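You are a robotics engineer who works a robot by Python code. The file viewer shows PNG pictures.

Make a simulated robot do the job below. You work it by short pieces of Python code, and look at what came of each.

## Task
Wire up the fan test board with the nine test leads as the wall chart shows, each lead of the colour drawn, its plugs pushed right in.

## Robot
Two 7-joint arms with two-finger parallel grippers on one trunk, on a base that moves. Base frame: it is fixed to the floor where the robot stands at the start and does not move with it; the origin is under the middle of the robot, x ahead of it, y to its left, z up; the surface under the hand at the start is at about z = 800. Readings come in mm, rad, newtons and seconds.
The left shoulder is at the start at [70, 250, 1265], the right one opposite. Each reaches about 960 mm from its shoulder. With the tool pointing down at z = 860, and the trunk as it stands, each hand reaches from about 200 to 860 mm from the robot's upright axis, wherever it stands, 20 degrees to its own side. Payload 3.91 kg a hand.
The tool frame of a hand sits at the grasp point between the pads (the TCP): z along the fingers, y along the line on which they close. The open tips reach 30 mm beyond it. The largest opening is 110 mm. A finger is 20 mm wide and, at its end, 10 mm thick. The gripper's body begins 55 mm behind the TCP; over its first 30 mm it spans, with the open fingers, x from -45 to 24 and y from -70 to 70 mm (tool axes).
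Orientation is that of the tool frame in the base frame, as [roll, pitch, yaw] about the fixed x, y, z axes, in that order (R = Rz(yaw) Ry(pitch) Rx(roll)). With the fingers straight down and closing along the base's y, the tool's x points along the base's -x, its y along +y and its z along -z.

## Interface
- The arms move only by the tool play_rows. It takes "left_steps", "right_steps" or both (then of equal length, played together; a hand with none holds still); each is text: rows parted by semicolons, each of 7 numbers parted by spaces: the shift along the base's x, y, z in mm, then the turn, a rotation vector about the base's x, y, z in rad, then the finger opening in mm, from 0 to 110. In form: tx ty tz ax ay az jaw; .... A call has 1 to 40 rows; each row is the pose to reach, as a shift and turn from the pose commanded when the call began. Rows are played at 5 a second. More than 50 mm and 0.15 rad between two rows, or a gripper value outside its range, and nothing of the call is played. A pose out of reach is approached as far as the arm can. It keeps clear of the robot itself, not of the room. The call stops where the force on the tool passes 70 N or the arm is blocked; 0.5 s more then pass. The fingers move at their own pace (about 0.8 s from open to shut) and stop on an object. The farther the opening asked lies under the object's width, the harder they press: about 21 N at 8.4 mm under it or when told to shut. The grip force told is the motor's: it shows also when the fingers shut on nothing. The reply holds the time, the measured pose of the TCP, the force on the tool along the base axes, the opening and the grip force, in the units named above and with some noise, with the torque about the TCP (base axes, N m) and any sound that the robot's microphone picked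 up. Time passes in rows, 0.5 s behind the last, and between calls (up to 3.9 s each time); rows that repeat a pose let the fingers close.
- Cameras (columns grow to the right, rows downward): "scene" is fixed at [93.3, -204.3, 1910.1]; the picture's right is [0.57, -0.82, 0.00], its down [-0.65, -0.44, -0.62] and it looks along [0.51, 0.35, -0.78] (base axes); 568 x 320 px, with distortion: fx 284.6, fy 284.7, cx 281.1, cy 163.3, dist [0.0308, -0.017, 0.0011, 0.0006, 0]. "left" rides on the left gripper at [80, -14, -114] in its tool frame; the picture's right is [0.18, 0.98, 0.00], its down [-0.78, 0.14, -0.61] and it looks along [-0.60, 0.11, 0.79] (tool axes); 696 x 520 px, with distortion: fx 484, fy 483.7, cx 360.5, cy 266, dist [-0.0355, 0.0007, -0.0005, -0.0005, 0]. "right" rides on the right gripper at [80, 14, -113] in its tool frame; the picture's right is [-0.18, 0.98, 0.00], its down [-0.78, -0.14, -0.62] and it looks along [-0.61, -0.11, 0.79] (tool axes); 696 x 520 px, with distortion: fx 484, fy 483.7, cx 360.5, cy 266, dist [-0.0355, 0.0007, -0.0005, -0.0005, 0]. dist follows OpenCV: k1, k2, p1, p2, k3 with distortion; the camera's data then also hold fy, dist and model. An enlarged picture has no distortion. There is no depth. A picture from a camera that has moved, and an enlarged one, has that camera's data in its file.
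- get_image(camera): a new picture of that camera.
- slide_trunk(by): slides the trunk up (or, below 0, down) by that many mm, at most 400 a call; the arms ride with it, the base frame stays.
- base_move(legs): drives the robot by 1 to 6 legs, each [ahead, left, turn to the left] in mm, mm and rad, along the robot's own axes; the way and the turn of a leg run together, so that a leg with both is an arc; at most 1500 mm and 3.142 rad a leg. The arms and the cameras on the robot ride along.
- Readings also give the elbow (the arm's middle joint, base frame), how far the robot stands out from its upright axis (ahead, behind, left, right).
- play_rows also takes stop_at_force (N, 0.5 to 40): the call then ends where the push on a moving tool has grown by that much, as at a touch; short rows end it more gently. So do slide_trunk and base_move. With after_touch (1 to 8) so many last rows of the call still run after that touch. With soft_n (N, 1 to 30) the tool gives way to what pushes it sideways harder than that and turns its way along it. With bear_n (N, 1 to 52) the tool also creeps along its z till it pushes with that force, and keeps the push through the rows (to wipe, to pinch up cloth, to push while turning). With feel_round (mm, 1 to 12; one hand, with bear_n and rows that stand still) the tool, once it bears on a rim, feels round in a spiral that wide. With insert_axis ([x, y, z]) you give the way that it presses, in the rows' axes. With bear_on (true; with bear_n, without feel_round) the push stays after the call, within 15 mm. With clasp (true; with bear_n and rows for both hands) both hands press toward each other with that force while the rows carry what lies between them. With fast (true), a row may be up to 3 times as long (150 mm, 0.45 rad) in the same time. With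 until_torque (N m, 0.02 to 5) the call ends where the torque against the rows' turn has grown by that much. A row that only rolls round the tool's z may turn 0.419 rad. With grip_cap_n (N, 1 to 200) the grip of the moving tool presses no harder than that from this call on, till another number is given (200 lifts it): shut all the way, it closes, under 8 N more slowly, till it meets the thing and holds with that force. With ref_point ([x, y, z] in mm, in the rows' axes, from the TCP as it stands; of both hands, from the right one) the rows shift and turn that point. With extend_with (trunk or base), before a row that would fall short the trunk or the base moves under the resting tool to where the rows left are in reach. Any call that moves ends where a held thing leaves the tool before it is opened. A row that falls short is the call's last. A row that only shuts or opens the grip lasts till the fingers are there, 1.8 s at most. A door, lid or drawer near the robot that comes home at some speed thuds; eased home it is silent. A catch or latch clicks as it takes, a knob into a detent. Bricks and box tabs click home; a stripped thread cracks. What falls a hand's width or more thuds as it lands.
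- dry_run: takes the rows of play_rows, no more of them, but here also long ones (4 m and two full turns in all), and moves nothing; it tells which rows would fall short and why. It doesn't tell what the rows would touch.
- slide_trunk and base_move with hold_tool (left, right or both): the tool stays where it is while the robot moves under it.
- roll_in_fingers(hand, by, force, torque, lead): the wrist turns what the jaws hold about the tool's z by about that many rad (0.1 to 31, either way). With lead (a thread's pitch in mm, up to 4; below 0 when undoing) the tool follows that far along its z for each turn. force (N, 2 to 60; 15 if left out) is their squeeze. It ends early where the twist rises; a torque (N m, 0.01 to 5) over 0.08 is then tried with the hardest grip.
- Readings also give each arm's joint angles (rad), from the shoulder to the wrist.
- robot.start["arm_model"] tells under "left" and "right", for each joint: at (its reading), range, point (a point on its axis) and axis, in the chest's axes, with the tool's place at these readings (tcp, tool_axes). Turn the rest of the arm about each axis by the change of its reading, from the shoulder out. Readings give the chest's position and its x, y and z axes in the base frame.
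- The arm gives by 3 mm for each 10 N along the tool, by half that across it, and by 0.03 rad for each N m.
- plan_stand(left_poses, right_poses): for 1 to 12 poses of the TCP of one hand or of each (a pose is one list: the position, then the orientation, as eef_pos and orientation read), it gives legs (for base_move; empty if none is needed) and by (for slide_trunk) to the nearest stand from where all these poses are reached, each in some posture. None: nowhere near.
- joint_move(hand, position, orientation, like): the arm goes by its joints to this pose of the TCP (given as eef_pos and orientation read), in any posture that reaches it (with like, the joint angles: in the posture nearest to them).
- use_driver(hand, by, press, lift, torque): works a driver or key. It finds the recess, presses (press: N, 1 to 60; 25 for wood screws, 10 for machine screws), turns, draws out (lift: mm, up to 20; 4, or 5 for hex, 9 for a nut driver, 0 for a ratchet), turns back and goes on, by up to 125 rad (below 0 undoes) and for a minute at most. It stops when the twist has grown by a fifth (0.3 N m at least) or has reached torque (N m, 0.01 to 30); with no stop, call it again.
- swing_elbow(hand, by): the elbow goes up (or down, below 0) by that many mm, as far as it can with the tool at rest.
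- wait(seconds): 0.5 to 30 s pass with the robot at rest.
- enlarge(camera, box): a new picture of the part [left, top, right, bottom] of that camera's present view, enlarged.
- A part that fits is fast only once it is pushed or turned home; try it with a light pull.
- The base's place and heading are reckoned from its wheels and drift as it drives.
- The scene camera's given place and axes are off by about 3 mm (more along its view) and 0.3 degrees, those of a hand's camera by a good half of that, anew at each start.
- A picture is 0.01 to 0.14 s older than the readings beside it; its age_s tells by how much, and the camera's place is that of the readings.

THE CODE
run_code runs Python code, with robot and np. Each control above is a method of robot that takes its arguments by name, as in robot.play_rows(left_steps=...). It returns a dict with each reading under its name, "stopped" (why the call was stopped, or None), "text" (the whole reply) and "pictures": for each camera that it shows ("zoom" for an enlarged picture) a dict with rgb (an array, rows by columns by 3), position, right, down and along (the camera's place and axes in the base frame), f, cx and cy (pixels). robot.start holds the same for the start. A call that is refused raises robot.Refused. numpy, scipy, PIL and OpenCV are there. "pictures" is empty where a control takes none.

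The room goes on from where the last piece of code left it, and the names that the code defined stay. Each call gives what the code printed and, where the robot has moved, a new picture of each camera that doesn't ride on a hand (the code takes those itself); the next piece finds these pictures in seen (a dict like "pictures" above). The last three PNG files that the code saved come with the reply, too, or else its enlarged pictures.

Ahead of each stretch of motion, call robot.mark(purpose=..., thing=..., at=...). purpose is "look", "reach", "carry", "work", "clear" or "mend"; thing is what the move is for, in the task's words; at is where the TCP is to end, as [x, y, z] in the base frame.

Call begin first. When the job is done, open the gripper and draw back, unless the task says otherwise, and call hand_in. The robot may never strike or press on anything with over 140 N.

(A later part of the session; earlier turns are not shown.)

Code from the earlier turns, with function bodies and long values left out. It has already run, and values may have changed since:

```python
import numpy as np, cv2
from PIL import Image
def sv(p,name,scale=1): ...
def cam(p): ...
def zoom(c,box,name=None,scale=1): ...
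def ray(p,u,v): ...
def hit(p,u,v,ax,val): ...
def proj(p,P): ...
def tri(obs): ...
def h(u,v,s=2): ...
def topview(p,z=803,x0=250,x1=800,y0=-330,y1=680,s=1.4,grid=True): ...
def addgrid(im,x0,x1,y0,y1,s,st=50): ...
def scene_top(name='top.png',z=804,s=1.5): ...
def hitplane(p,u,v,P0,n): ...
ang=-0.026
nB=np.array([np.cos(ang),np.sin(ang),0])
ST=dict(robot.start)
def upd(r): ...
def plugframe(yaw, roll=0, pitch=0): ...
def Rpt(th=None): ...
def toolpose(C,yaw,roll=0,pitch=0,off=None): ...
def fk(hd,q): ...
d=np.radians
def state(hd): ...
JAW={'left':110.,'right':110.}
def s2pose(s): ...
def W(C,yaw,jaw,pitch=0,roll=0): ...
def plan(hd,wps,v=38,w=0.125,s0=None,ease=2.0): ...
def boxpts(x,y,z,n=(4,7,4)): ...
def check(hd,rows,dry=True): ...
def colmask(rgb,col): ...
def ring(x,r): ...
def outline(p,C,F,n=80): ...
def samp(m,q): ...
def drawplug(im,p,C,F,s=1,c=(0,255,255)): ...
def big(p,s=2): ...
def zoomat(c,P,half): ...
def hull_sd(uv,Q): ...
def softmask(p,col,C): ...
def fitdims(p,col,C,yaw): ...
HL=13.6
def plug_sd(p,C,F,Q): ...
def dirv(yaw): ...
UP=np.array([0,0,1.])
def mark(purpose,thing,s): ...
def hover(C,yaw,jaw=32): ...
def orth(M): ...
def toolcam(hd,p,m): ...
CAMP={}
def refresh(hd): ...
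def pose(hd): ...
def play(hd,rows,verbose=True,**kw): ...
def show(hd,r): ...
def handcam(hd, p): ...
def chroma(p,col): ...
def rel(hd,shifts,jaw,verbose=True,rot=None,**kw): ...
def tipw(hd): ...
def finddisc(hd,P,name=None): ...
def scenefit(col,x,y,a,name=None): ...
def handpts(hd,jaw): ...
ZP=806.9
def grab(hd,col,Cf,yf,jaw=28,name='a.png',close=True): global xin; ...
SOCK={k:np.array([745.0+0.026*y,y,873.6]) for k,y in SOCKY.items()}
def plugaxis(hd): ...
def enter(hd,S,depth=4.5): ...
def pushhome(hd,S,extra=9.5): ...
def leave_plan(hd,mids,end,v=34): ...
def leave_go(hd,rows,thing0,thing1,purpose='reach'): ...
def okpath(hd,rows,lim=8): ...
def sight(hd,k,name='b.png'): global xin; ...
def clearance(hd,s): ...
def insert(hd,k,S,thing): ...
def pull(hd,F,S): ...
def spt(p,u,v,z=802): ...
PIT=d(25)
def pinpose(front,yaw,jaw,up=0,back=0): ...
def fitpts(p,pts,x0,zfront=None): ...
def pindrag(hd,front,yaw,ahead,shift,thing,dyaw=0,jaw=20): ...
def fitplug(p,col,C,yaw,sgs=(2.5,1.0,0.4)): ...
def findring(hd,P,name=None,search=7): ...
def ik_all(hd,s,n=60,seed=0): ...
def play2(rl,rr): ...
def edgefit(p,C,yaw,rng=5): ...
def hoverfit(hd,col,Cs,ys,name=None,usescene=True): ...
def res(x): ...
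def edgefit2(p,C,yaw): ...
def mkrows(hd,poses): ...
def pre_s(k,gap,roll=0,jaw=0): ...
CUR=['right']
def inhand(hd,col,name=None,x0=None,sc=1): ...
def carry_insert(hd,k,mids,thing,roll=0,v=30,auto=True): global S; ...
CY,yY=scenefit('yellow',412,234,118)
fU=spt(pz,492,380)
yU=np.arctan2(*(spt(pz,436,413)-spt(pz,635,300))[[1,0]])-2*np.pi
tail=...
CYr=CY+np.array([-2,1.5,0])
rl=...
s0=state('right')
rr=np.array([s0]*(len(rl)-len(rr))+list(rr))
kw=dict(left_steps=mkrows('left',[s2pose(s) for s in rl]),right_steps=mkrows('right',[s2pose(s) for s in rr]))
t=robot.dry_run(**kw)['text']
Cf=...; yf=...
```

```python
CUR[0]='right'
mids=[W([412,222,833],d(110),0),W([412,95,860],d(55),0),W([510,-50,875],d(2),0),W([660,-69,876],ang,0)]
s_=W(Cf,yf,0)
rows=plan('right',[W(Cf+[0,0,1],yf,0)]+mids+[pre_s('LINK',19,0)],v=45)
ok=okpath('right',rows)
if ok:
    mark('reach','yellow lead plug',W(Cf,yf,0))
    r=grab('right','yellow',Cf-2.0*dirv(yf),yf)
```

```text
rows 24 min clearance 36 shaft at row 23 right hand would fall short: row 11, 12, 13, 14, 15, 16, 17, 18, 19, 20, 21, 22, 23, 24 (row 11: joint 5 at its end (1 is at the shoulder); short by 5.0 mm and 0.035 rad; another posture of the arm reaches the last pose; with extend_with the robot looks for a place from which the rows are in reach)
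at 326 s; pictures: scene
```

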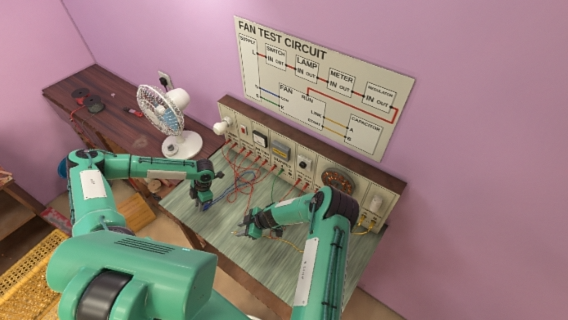

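```python
print(np.array(robot.start['arm_model']['right']['range']))
def tryc(mids,v=45):
    rows=plan('right',[W(Cf+[0,0,1],yf,0)]+mids+[pre_s('LINK',19,0)],v=v)
    t=robot.dry_run(right_steps=mkrows('right',[s2pose(s) for s in rows[:40]]))['text']
    return len(rows),t[:260]
V={'a':[W([412,222,833],d(110),0),W([470,80,880],d(80),0),W([510,-50,890],d(30),0),W([660,-69,876],ang,0)],
 'b':[W([412,222,833],d(110),0),W([430,170,860],d(55),0),W([470,50,875],d(2),0),W([660,-69,876],ang,0)],
 'c':[W([412,222,833],d(110),0),W([420,60,860],d(90),0),W([480,-100,875],d(45),0),W([660,-75,876],ang,0)],
 'd':[W([412,222,833],d(110),0),W([412,95,860],d(55),0,d(15)),W([510,-50,875],d(2),0,d(15)),W([660,-69,876],ang,0)],
 'e':[W([412,222,833],d(110),0),W([412,95,860],d(55),0,0,d(15)),W([510,-50,875],d(2),0,0,d(10)),W([660,-69,876],ang,0)],
 'f':[W([412,222,833],d(110),0),W([412,95,860],d(55),0,0,d(-15)),W([510,-50,875],d(2),0,0,d(-10)),W([660,-69,876],ang,0)],
 'g':[W([420,232,833],d(105),0),W([520,100,900],d(40),0),W([660,-60,876],ang,0)],
}
for k,m in V.items(): print(k,tryc(m))
```

```text
[[-1.15  2.97]
 [-0.4   2.57]
 [-2.57  2.57]
 [ 0.03  2.51]
 [-2.86  2.86]
 [-2.01  2.01]
 [-3.    3.  ]]
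a (21, 'right hand would fall short: row 14, 15, 16, 17, 18 (row 14: joint 5 at its end (1 is at the shoulder); short by 4.0 mm and 0.052 rad; another posture of the arm reaches the last pose; with extend_with the robot looks for a place from which the rows are in rea')
b (25, 'right hand would fall short: row 12, 13, 14 (row 12: joint 5 at its end (1 is at the shoulder); short by 9.0 mm and 0.122 rad; another posture of the arm reaches the last pose; with extend_with the robot looks for a place from which the rows are in reach)')
c (22, 'right hand would fall short: row 16, 17, 18, 19, 20, 21, 22 (row 16: joint 5 at its end (1 is at the shoulder); short by 14.0 mm and 0.105 rad; another posture of the arm reaches the last pose; with extend_with the robot looks for a place from which the rows a')
d (24, 'every row is in reach')
e (24, 'right hand would fall short: row 14, 15, 16, 17, 18, 19, 20, 21, 22, 23, 24 (row 14: joint 5 at its end (1 is at the shoulder); short by 14.0 mm and 0.105 rad; another posture of the arm reaches the last pose; with extend_with the robot looks for a place from ')
f (24, 'right hand would fall short: row 9, 10, 11, 12, 13, 14, 15, 16, 17, 18, 19, 20, 21, 22, 23, 24 (row 9: joint 5 at its end (1 is at the shoulder); short by 5.0 mm and 0.035 rad; another posture of the arm reaches the last pose; with extend_with the robot looks ')
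g (21, 'every row is in reach')
at 326 s; pictures: scene
```

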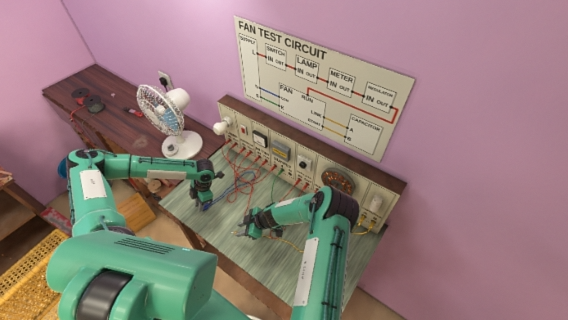

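```python
for pt in (8,12,15,18):
    m=[W([412,222,833],d(110),0,d(3)),W([412,95,858],d(55),0,d(pt)),W([510,-50,872],d(2),0,d(pt)),W([660,-69,876],ang,0)]
    print(pt,tryc(m,30))
mark('reach','yellow lead plug',W(Cf,yf,0))
r=grab('right','yellow',Cf-2.0*dirv(yf),yf)
```

```text
8 (26, 'every row is in reach')
12 (27, 'every row is in reach')
15 (27, 'every row is in reach')
18 (27, 'every row is in reach')
touch: C [418.99 234.97 806.34] read z 806.1 F [0.3, 0.5, 0.8] stopped in row 14 (r
grip 11.3 21.4 [0.2, -0.3, 0.3]
in hand: centre [0.67 0.18 1.  ] yaw,pitch [ 0.37 -0.28] tip [27.27  0.36  1.13] score -60.6
at 330 s; pictures: scene, a.png
```

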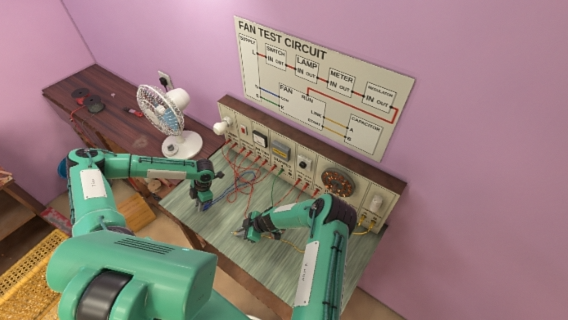

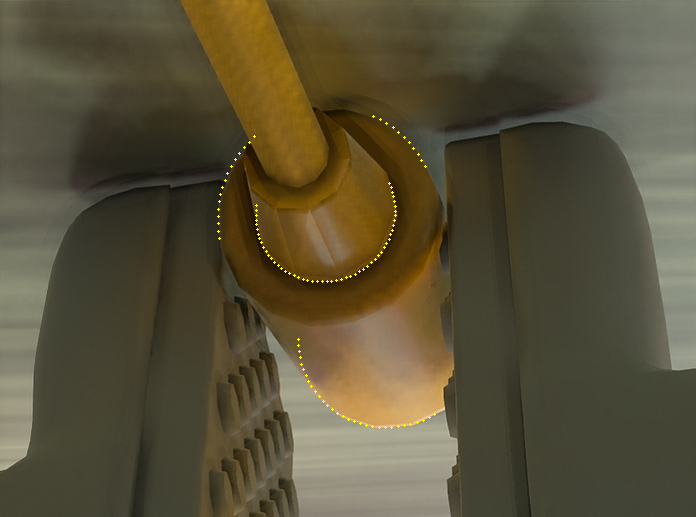

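```python
m=[W([412,222,831],d(110),0,d(3)),W([412,95,852],d(55),0,d(12)),W([510,-50,868],d(2),0,d(12)),W([660,-69,876],ang,0)]
ok=carry_insert('right','LINK',m,'yellow lead LINK to CAPACITOR A'); print(ok)
```

```text
rows 25 min clearance 36 shaft at row 24 every row is in reach
right t 335.1 C [694.74 -66.97 874.83] ypr [-1.31 -0.29 -0.29] w 11.3 grip 21.2 F [0.5, -0.6, 0.3] cam-read [-1.56 -1.16  2.64] stop None q [ 1.36  0.39 -1.92  1.63 -2.69  1.13 -1.42] elb [ 437. -387. 1183.]
in hand: centre [0.09 0.29 1.24] yaw,pitch [0.56 0.5 ] tip [26.69  0.55  1.01] score -59.3
LINK [743.17 -70.42 876.62] score [27.7 17. ] gap 21.8 lat [-0.07 -2.82  0.65]
gap 21.8 lat [-0.07 -2.82  0.65] turn [-0. -0. -0.]
entered: F [-2.  0.  2.] tip depth 5.1 None []
pushed: F [-24.   -2.9   3.8] tip depth 13.0 None ['heard: snap']
pull: F [0.5, 1.1, 2.9] tip depth 12.2 []
True
at 340 s; pictures: scene, b.png, ab.png, c.png
```

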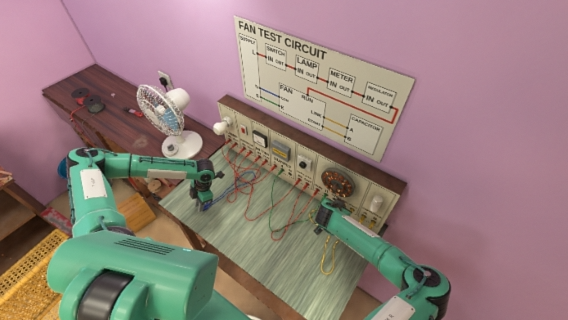

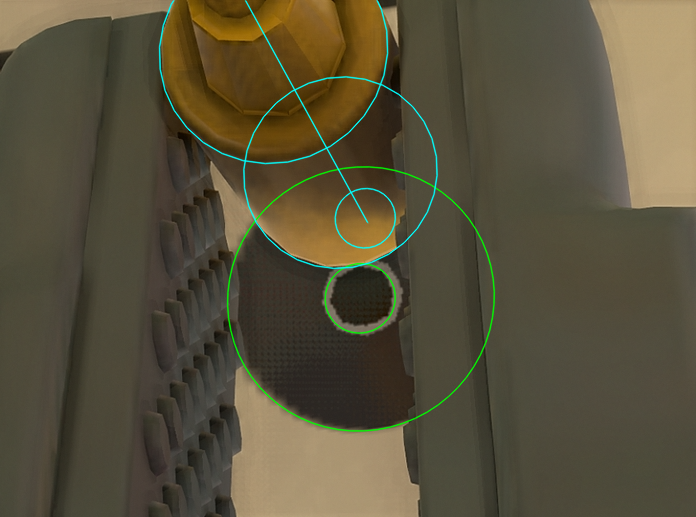

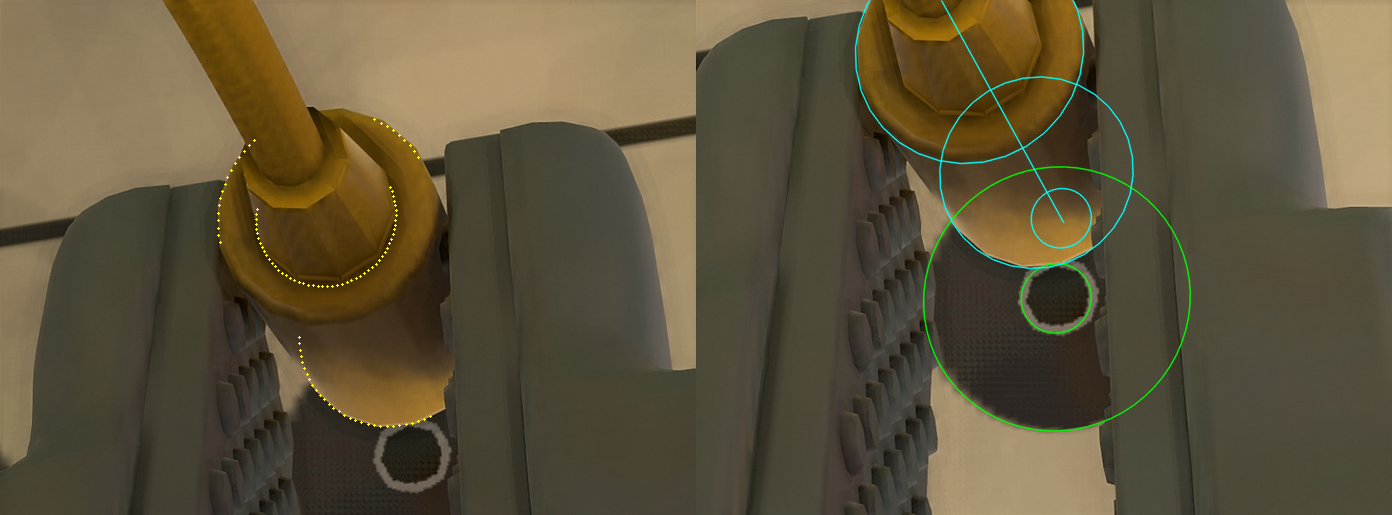

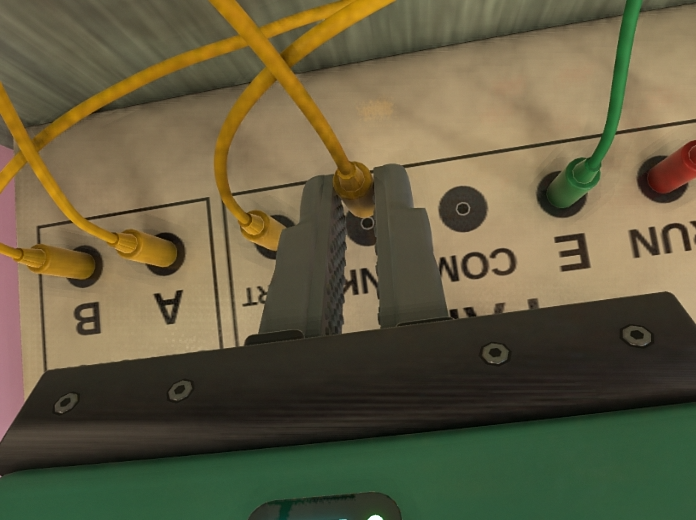

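```python
scene_top()
p=zoomat('scene',[610,400,815],190); sv(p,'a.png',2)
```

```text
at 340 s; pictures: top.png, a.png
```

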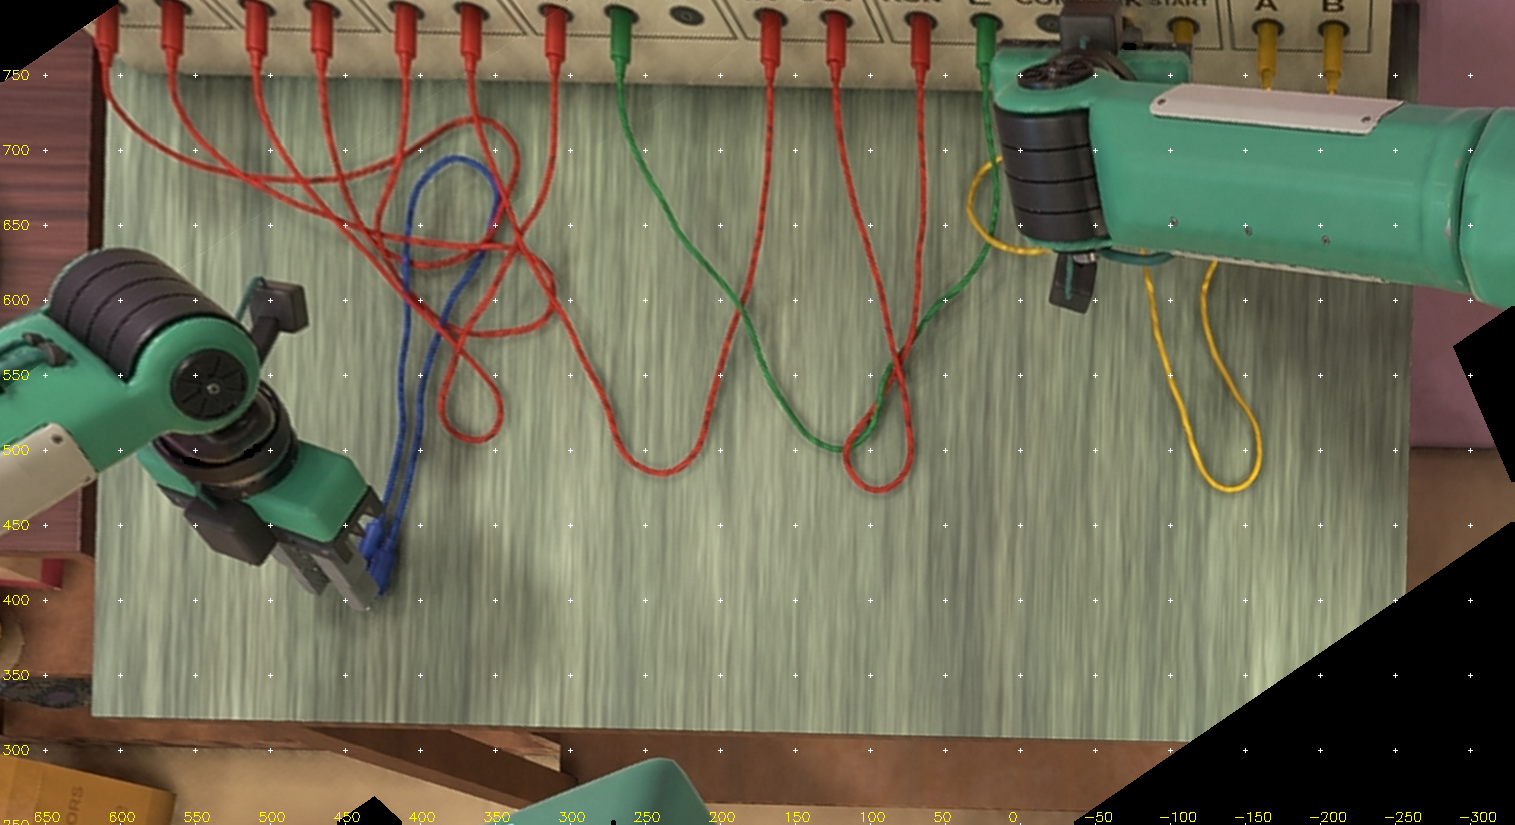

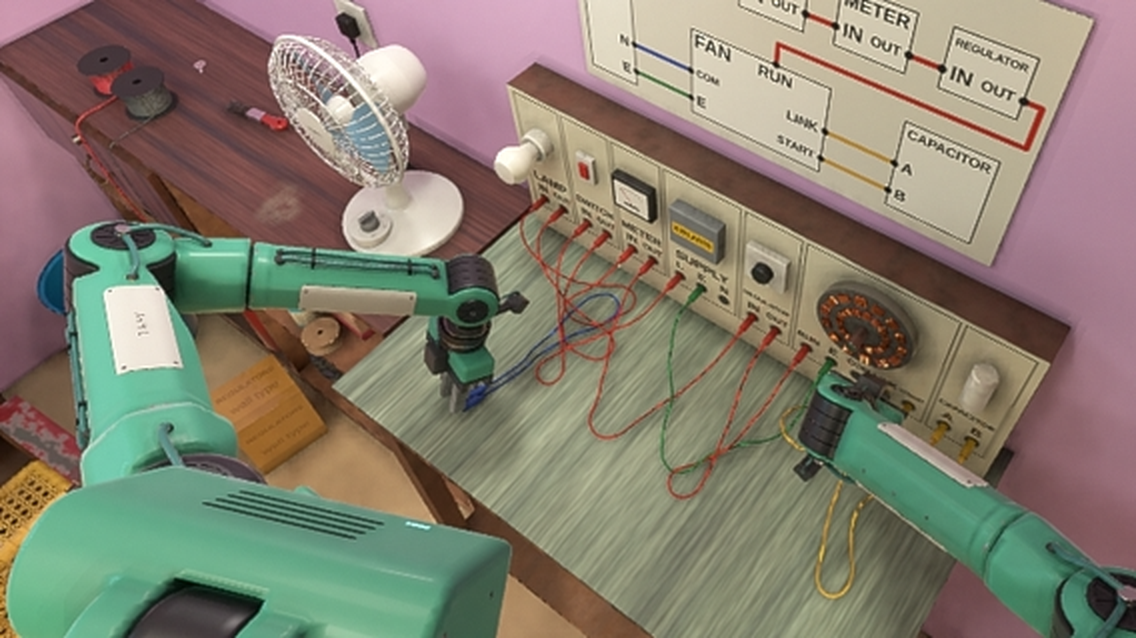

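```python
p=zoomat('scene',[630,380,805],36); sv(p,'a.png',2); print(p['rgb'].shape)
```

```text
(319, 568, 3)
at 340 s; pictures: a.png
```

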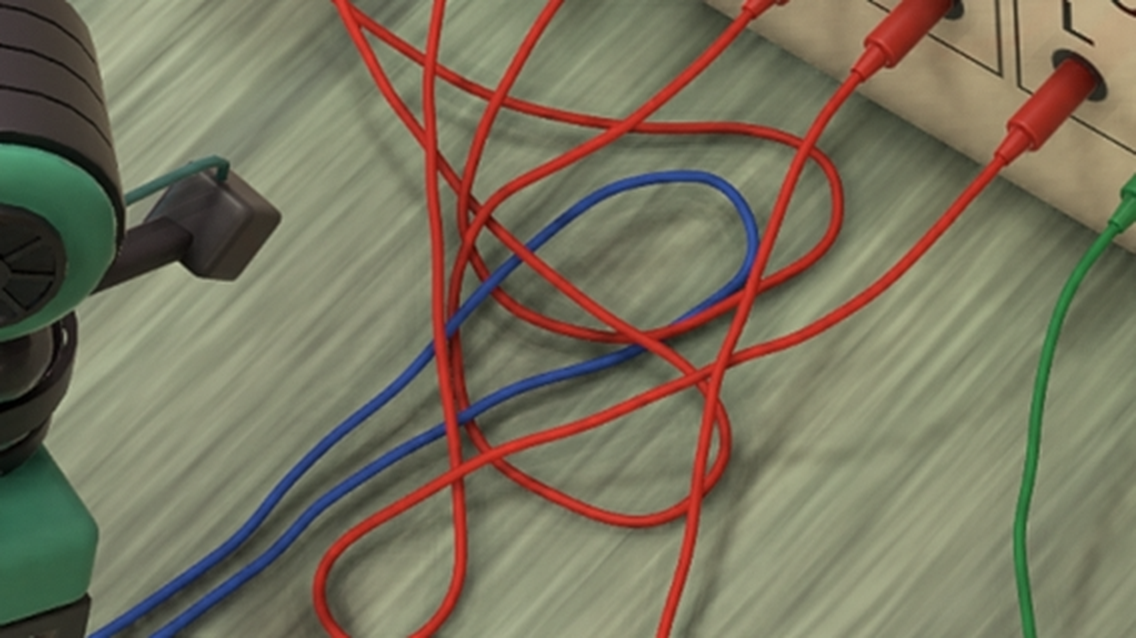

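```python
PARK2=W([440,-540,1000],d(-20),40,d(32))
rr=leave_plan('right',[W([630,-130,935],d(-5),30,d(8)),W([520,-330,985],d(-12),36,d(22))],PARK2,v=42)
if okpath('right',rr):
    mark('clear','yellow lead plug in LINK',rr[-1]); rel('right',[np.zeros(3)],26,verbose=False); play('right',rr)
p=zoomat('left',[420,436,806],110); sv(p,'a.png',2)
```

```text
rows 17 min clearance 15 shaft at row 0 every row is in reach
right t 345.2 C [ 441.52 -540.78 1000.25] ypr [-20.02  32.01   0.14] w 39.2 grip 0.0 F [0.1, 1.0, 0.5] cam-read [-1.35 -0.53  1.1 ] stop None q [ 1.67  1.67 -1.81  2.07 -1.81  1.28 -2.35] elb [  50. -649. 1263.]
at 345 s; pictures: scene, a.png
```

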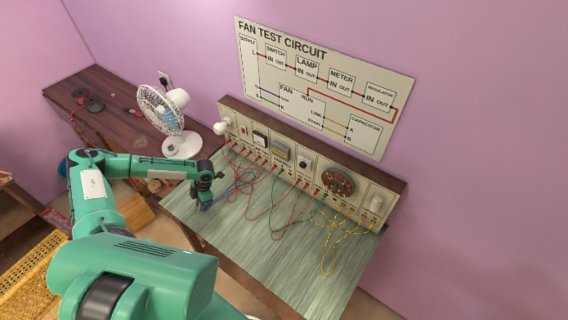

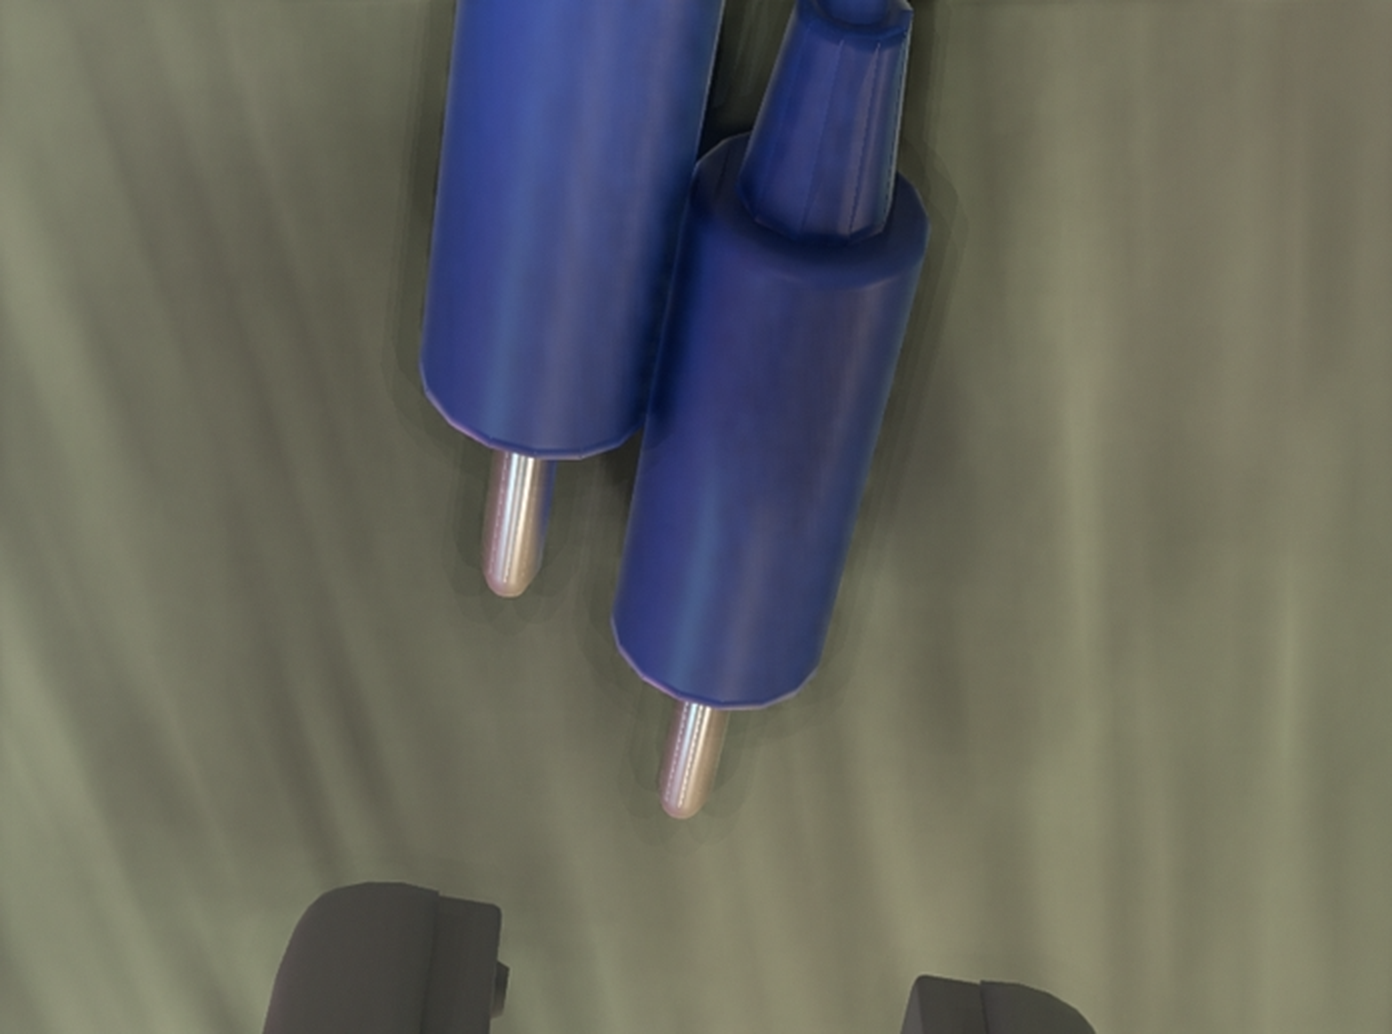

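```python
x,e=fitpts(p,[(HL+11,(683,795)),(HL,(718,623)),(-HL,(810,207))],[425,429,807,160,0],zfront=807)
print(x,e)
Cf,yf,sc=edgefit(p,[x[0],x[1],ZP+0.5],d(x[3])); print(Cf,np.degrees(yf),sc)
im=big(p,1); drawplug(im,p,Cf,plugframe(yf),1); Image.fromarray(im).save('b.png')
print('front',Cf+HL*dirv(yf), x[:3]+HL*dirv(d(x[3])), fU)
for s in tail: print(np.round(s[:3]),np.round(np.degrees(s[3:6])),s[6])
```

```text
[425.68 431.64 806.68 160.75  -1.28] 0.8931254195818835
[426.36 431.64 807.4 ] 160.5358548511948 -46.2
front [413.53 436.17 807.4 ] [412.84 436.12 806.68] [412.22 433.83 806.9 ]
[402. 437. 803.] [-200.   25.    0.] 20.0
[370. 370. 830.] [-175.   25.    0.] 0.0
[370. 150. 850.] [-115.   25.    0.] 0.0
[ 350. -150.  880.] [-110.   15.    0.] 0.0
[ 320. -340.  900.] [-108.    5.    0.] 0.0
[ 480. -200.  805.] [-70.  25.   0.] 0.0
[ 470. -180.  805.] [-70.   0.   0.] 28.0
[600. -90. 880.] [-30.   0.   0.] 0.0
[730. -30. 872.] [-1.  0.  0.] 0.0
at 345 s; pictures: b.png
```

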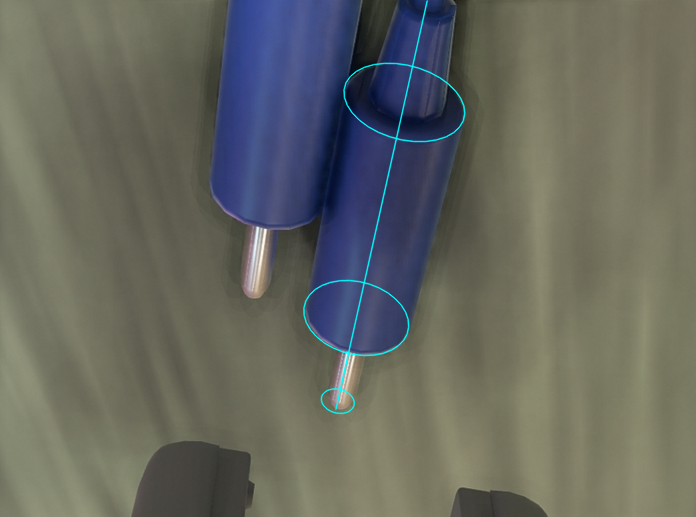

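```python
fU=np.array([413.2,436.1,806.9]); yU=d(-199.4)
t2=spt(p,508,590); print('U2 tip',t2,'ahead of U1 front %.1f'%((np.r_[t2[:2],806.9]-fU)@dirv(yU)))
pull_wps=[W([372,425,812],d(-190),0,PIT),W([350,330,830],d(-135),0,PIT),W([355,150,845],d(-112),0,PIT),W([350,-150,860],d(-108),0,d(20)),W([335,-330,870],d(-106),0,d(15))]
rows=plan('left',[pinpose(fU,yU,20)]+pull_wps,v=45); check('left',rows)
```

```text
U2 tip [418.83 450.36 806.9 ] ahead of U1 front -0.6
rows 27 min clearance 77 table at row 1 every row is in reach
at 345 s; pictures: scene
```

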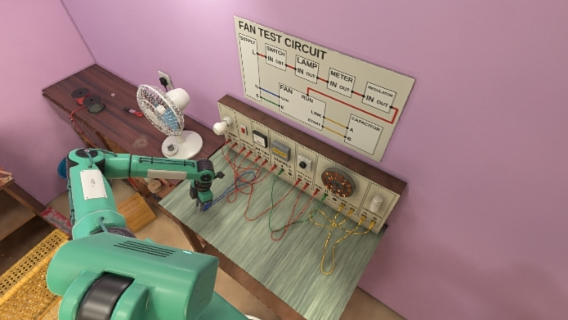

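```python
def pinch(hd,front,yaw,ahead,thing,jaw=20):
    tgt=W(np.r_[(front+(ahead+5.3)*dirv(yaw))[:2],803.1+3.5+0.5*(pose(hd)[0][2]-ST[hd+'_eef_pos'][2]+0.4)],yaw,jaw,PIT)
    rows=list(plan(hd,[W(tgt[:3]+10*UP,yaw,jaw,PIT),tgt],v=6,ease=1.5))+[tgt-np.r_[0,0,0.8*i,0,0,0,0] for i in range(1,10)]
    mark('reach',thing,tgt); r=play(hd,rows,verbose=False,stop_at_force=2.5); print('touch',state(hd)[:3],r[hd+'_force'],(r['stopped'] or 'NO TOUCH')[:20])
    r=rel(hd,[UP*0.3],0,verbose=False); print('grip',r[hd+'_width'],r[hd+'_grasp_force'],r[hd+'_force'])
    sv(zoomat(hd,state(hd)[:3],90),'a.png',1); return r
r=pinch('left',fU,yU,6.0,'blue lead plug')
```

```text
touch [402.33 438.75 804.04] [-0.3, -0.3, 2.5] stopped in row 14 (l
grip 2.1 20.7 [-0.4, 0.3, 0.8]
at 350 s; pictures: scene, a.png
```

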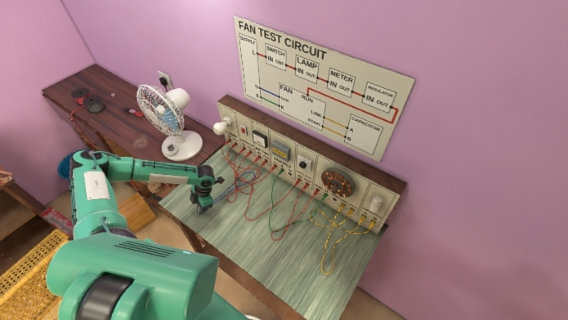

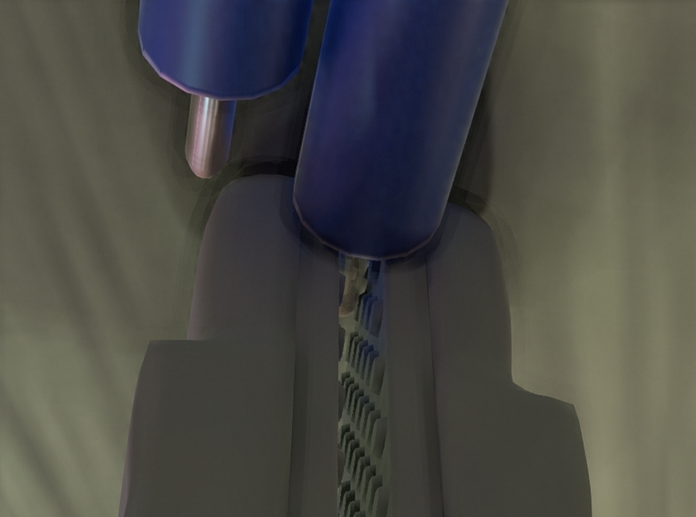

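```python
rows=plan('left',[W([372,425,812],d(-190),0,PIT),W([350,330,826],d(-138),0,PIT),W([355,80,840],d(-118),0,PIT)],v=28)
if okpath('left',rows,lim=5):
    mark('carry','blue lead (draw it out of the red loops)',rows[-1]); r=play('left',rows)
scene_top(); sv(zoomat('left',state('left')[:3],160),'a.png',1)
```

```text
rows 20 min clearance 76 table at row 0 every row is in reach
left t 354.0 C [354.13  81.51 839.51] ypr [-118.15   25.1    -0.01] w 2.1 grip 21.4 F [0.5, 0.7, 0.6] cam-read [ 0.48  2.04 -0.07] stop None q [ 0.95  0.74 -1.55  2.16  1.18 -1.22 -0.67] elb [ 320.  505. 1087.]
at 354 s; pictures: scene, top.png, a.png
```

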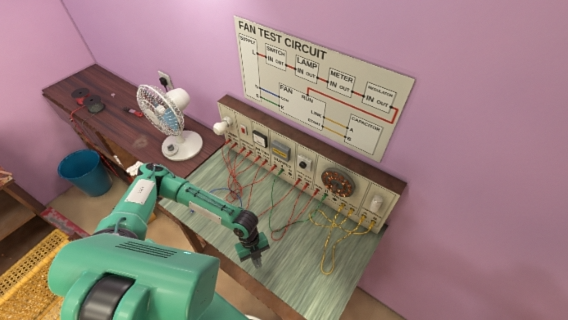

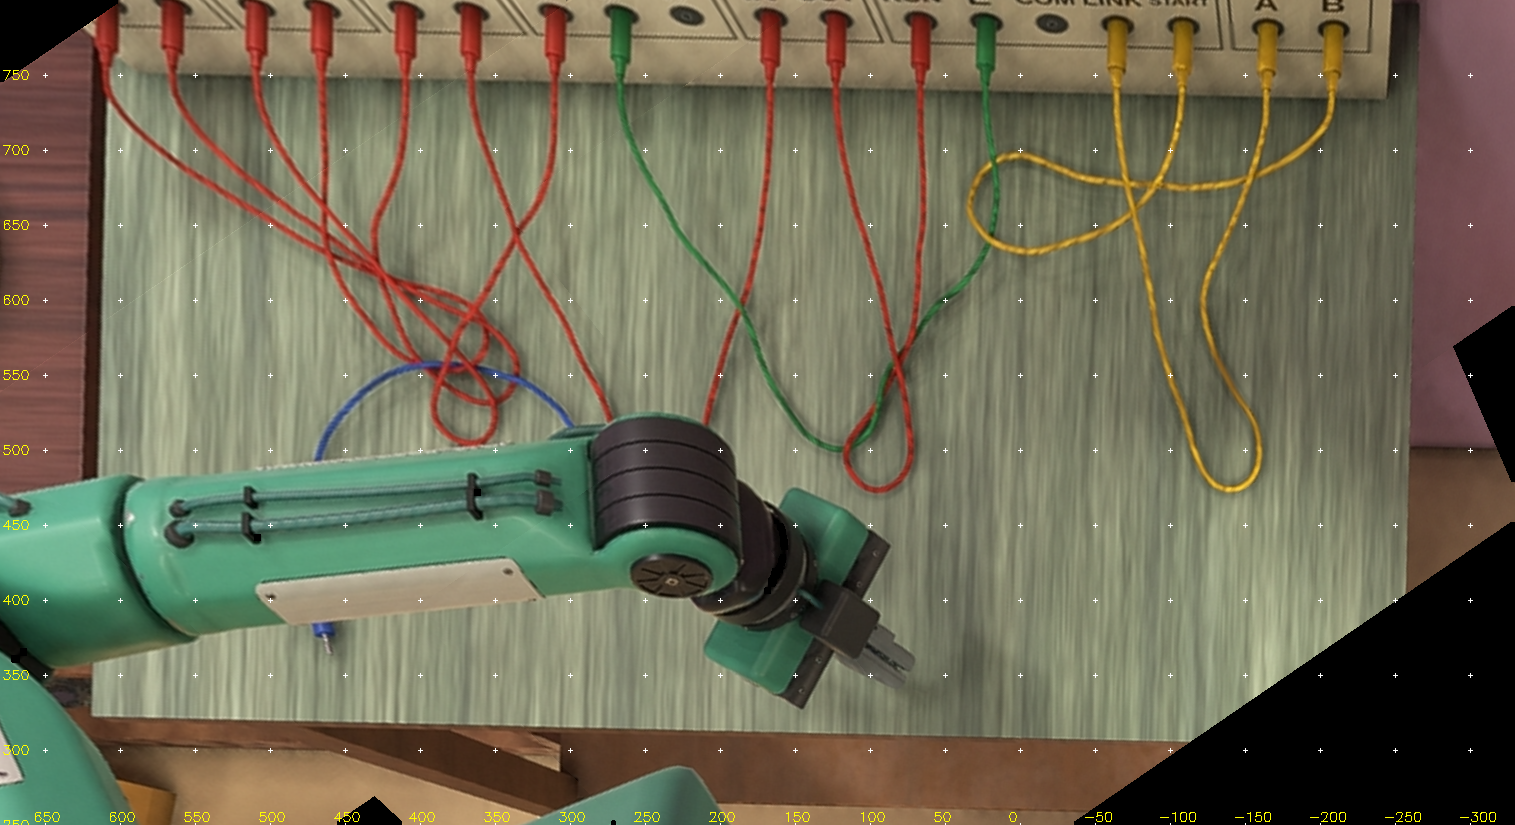

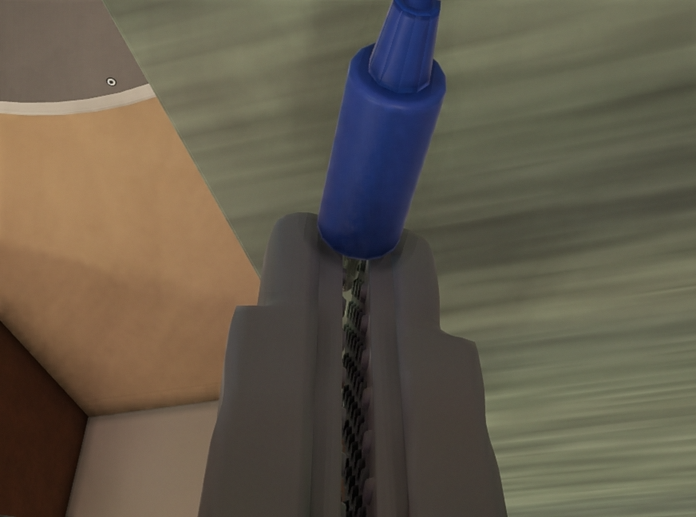

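```python
rows=plan('left',[W([350,-50,842],d(-114),0,PIT)],v=24)
if okpath('left',rows,lim=5):
    mark('carry','blue lead (draw it out of the red loops)',rows[-1]); r=play('left',rows)
scene_top(); sv(zoomat('scene',[540,380,805],44),'a.png',2)
```

```text
rows 8 min clearance 111 table at row 0 every row is in reach
left t 356.1 C [349.02 -50.93 842.8 ] ypr [-114.12   24.86   -0.07] w 2.1 grip 21.0 F [0.4, 0.2, -0.2] cam-read [-1.44  0.88  0.59] stop None q [ 0.94  0.4  -1.56  2.02  1.07 -1.29 -0.4 ] elb [ 375.  387. 1047.]
at 356 s; pictures: scene, top.png, a.png
```

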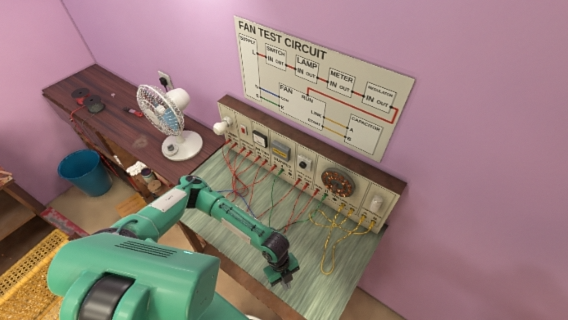

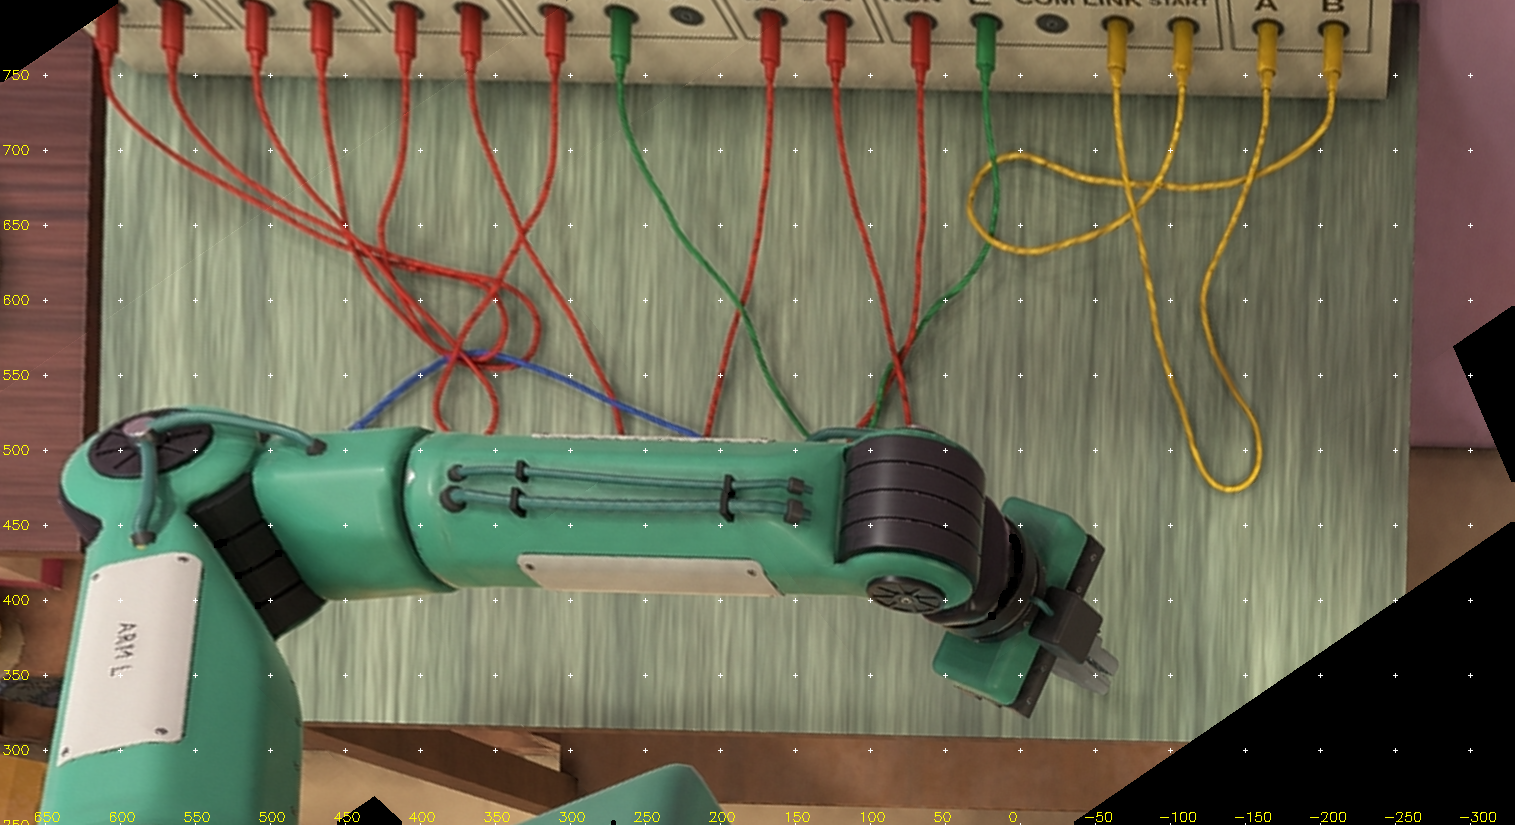

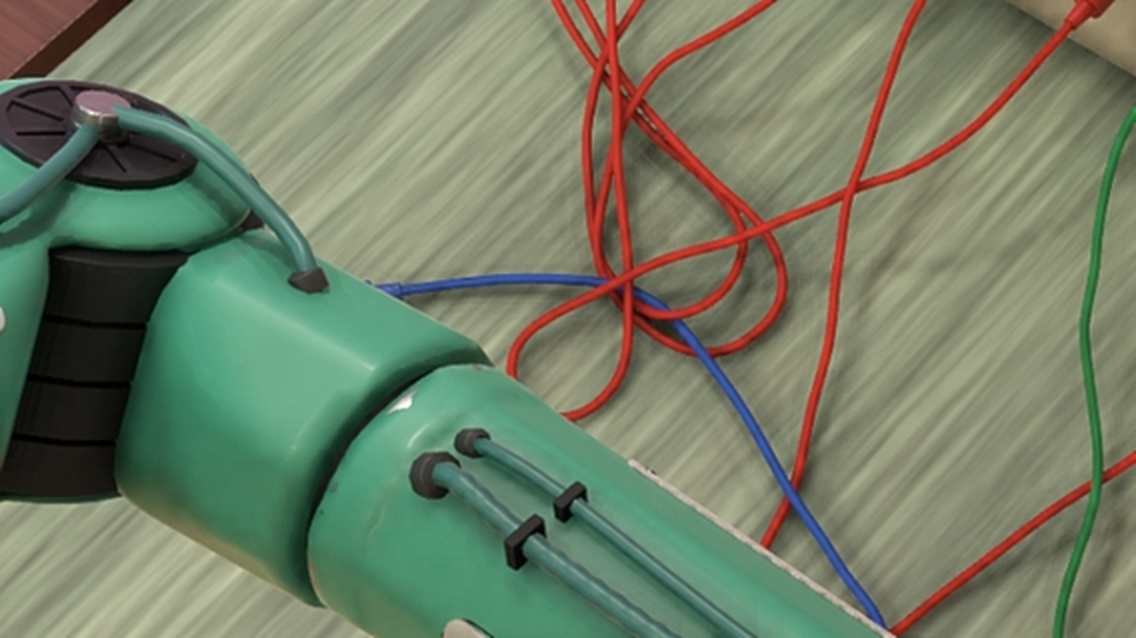

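```python
rows=plan('left',[W([350,-285,850],d(-108),0,PIT)],v=14,ease=1)
if okpath('left',rows,lim=5):
    mark('carry','blue lead (draw it out of the red loops)',rows[-1]); r=play('left',rows,stop_at_force=4)
scene_top(); sv(zoomat('scene',[540,320,805],44),'a.png',2)
```

```text
rows 18 min clearance 114 table at row 0 every row is in reach
left t 366.1 C [ 348.88 -283.03  849.37] ypr [-107.89   25.37   -0.42] w 2.1 grip 21.2 F [-0.5, -0.2, -0.3] cam-read [-1.25  1.65 -0.58] stop None q [ 0.94 -0.19 -1.55  1.5   1.02 -1.32 -0.23] elb [ 383.  154. 1037.]
at 366 s; pictures: scene, top.png, a.png
```

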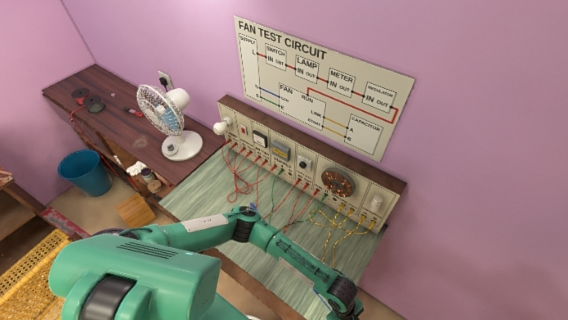

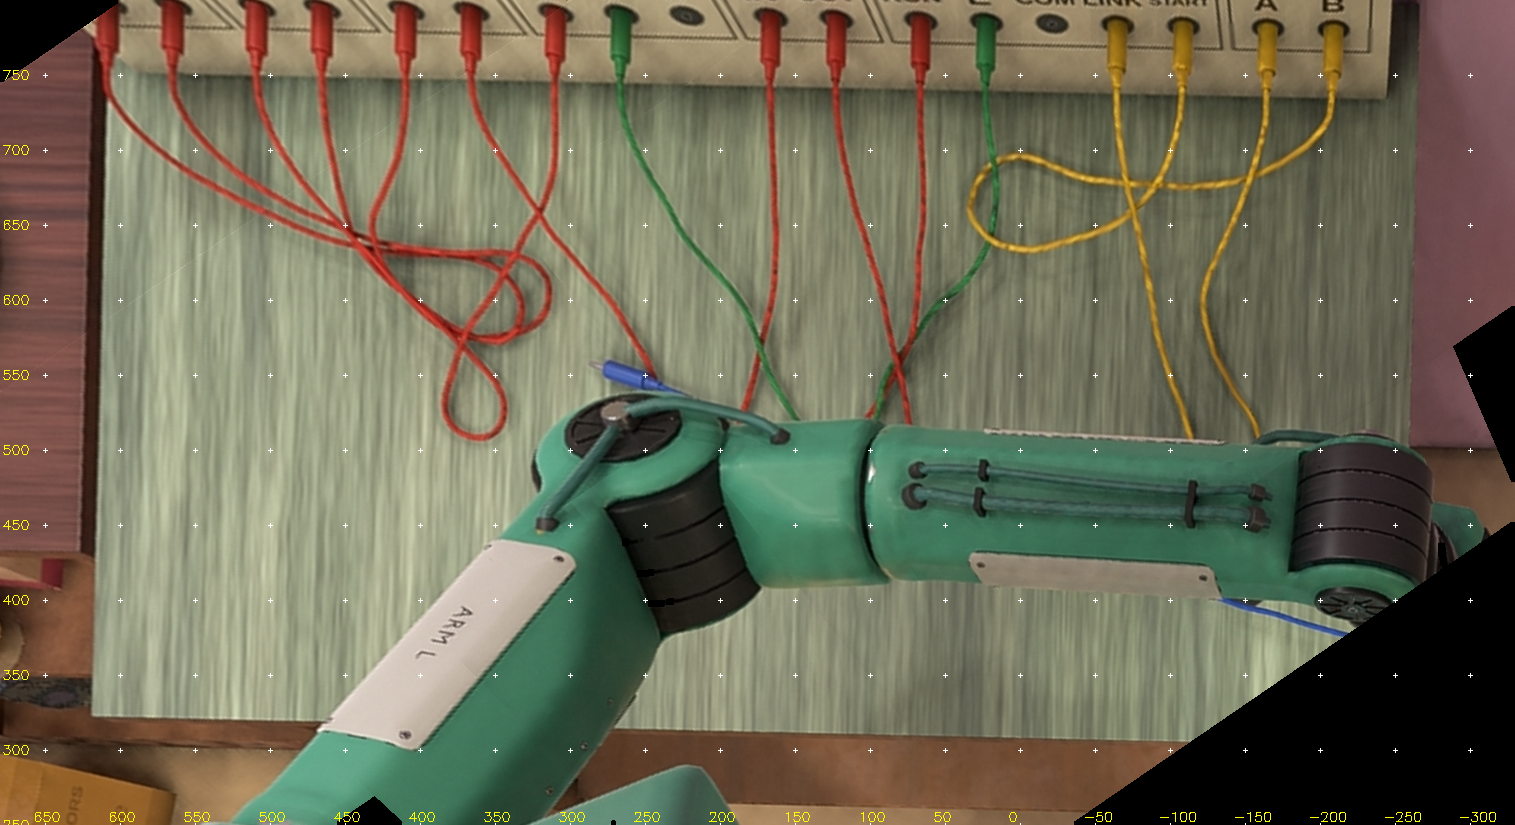

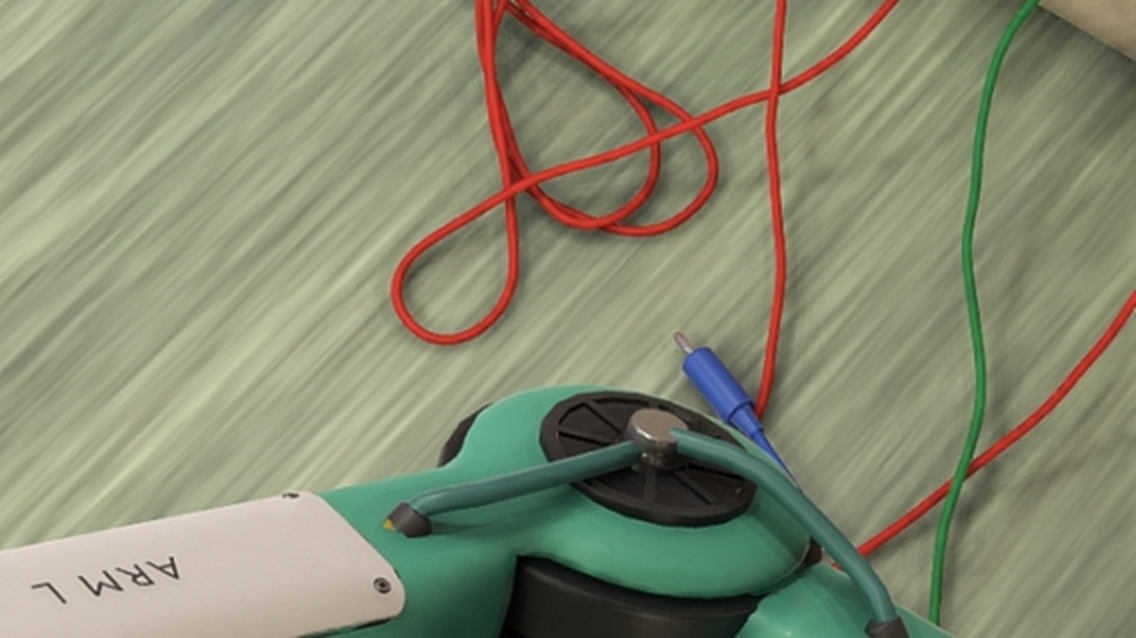

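```python
sv(zoomat('left',state('left')[:3],160),'b.png',1)
yS=d(-88)
rows=plan('left',[W([385,-250,832],d(-97),0,PIT),W([405,-228,809],yS,0,PIT)],v=16)
Cs=np.array([405,-228,806.9])-24.4*dirv(yS)
test=plan('left',[W([405,-228,805],yS,28,PIT),hover(Cs,yS),W(Cs,yS,20),W(Cs+[5,0,25],yS,0),W([520,-150,865],d(-40),0),W([660,-35,876],ang,0),W(SOCK['COM']-HL*nB,ang,0)],v=45)
ok=okpath('left',test,lim=5)
if ok:
    mark('carry','blue lead plug (lay it down to take it by its body)',rows[-1]); r=play('left',rows)
    r=rel('left',[-UP*0.9*i for i in range(1,9)],0,stop_at_force=2.5)
    sv(zoomat('left',state('left')[:3],160),'a.png',1)
```

```text
rows 24 min clearance 10 stator at row 23 every row is in reach
left t 368.1 C [ 405.11 -229.44  808.08] ypr [-87.99  24.89   0.16] w 2.1 grip 21.4 F [-0.5, 0.8, 0.4] cam-read [-1.67 -0.8   0.08] stop None q [ 0.88 -0.04 -1.52  1.54  0.87 -1.26  0.01] elb [ 379.  212. 1014.]
left t 370.3 C [ 406.01 -229.57  803.29] ypr [-87.97  25.04   0.23] w 2.1 grip 21.0 F [0.5, 0.2, 0.7] cam-read [-1.6  0.2  0.1] stop stopped in row 8 (left hand): the force on the tool changed by as much as was asked; the commanded pose now lies on the row's line, as far along as the tool got q [ 0.87 -0.04 -1.52  1.53  0.86 -1.26  0.01] elb [ 376.  212. 1009.]
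  > stopped in row 8 (left hand): the force on the tool changed by as much as was asked; the commanded pose now lies on the row's line, as far along as the tool got
at 370 s; pictures: scene, b.png, a.png
```

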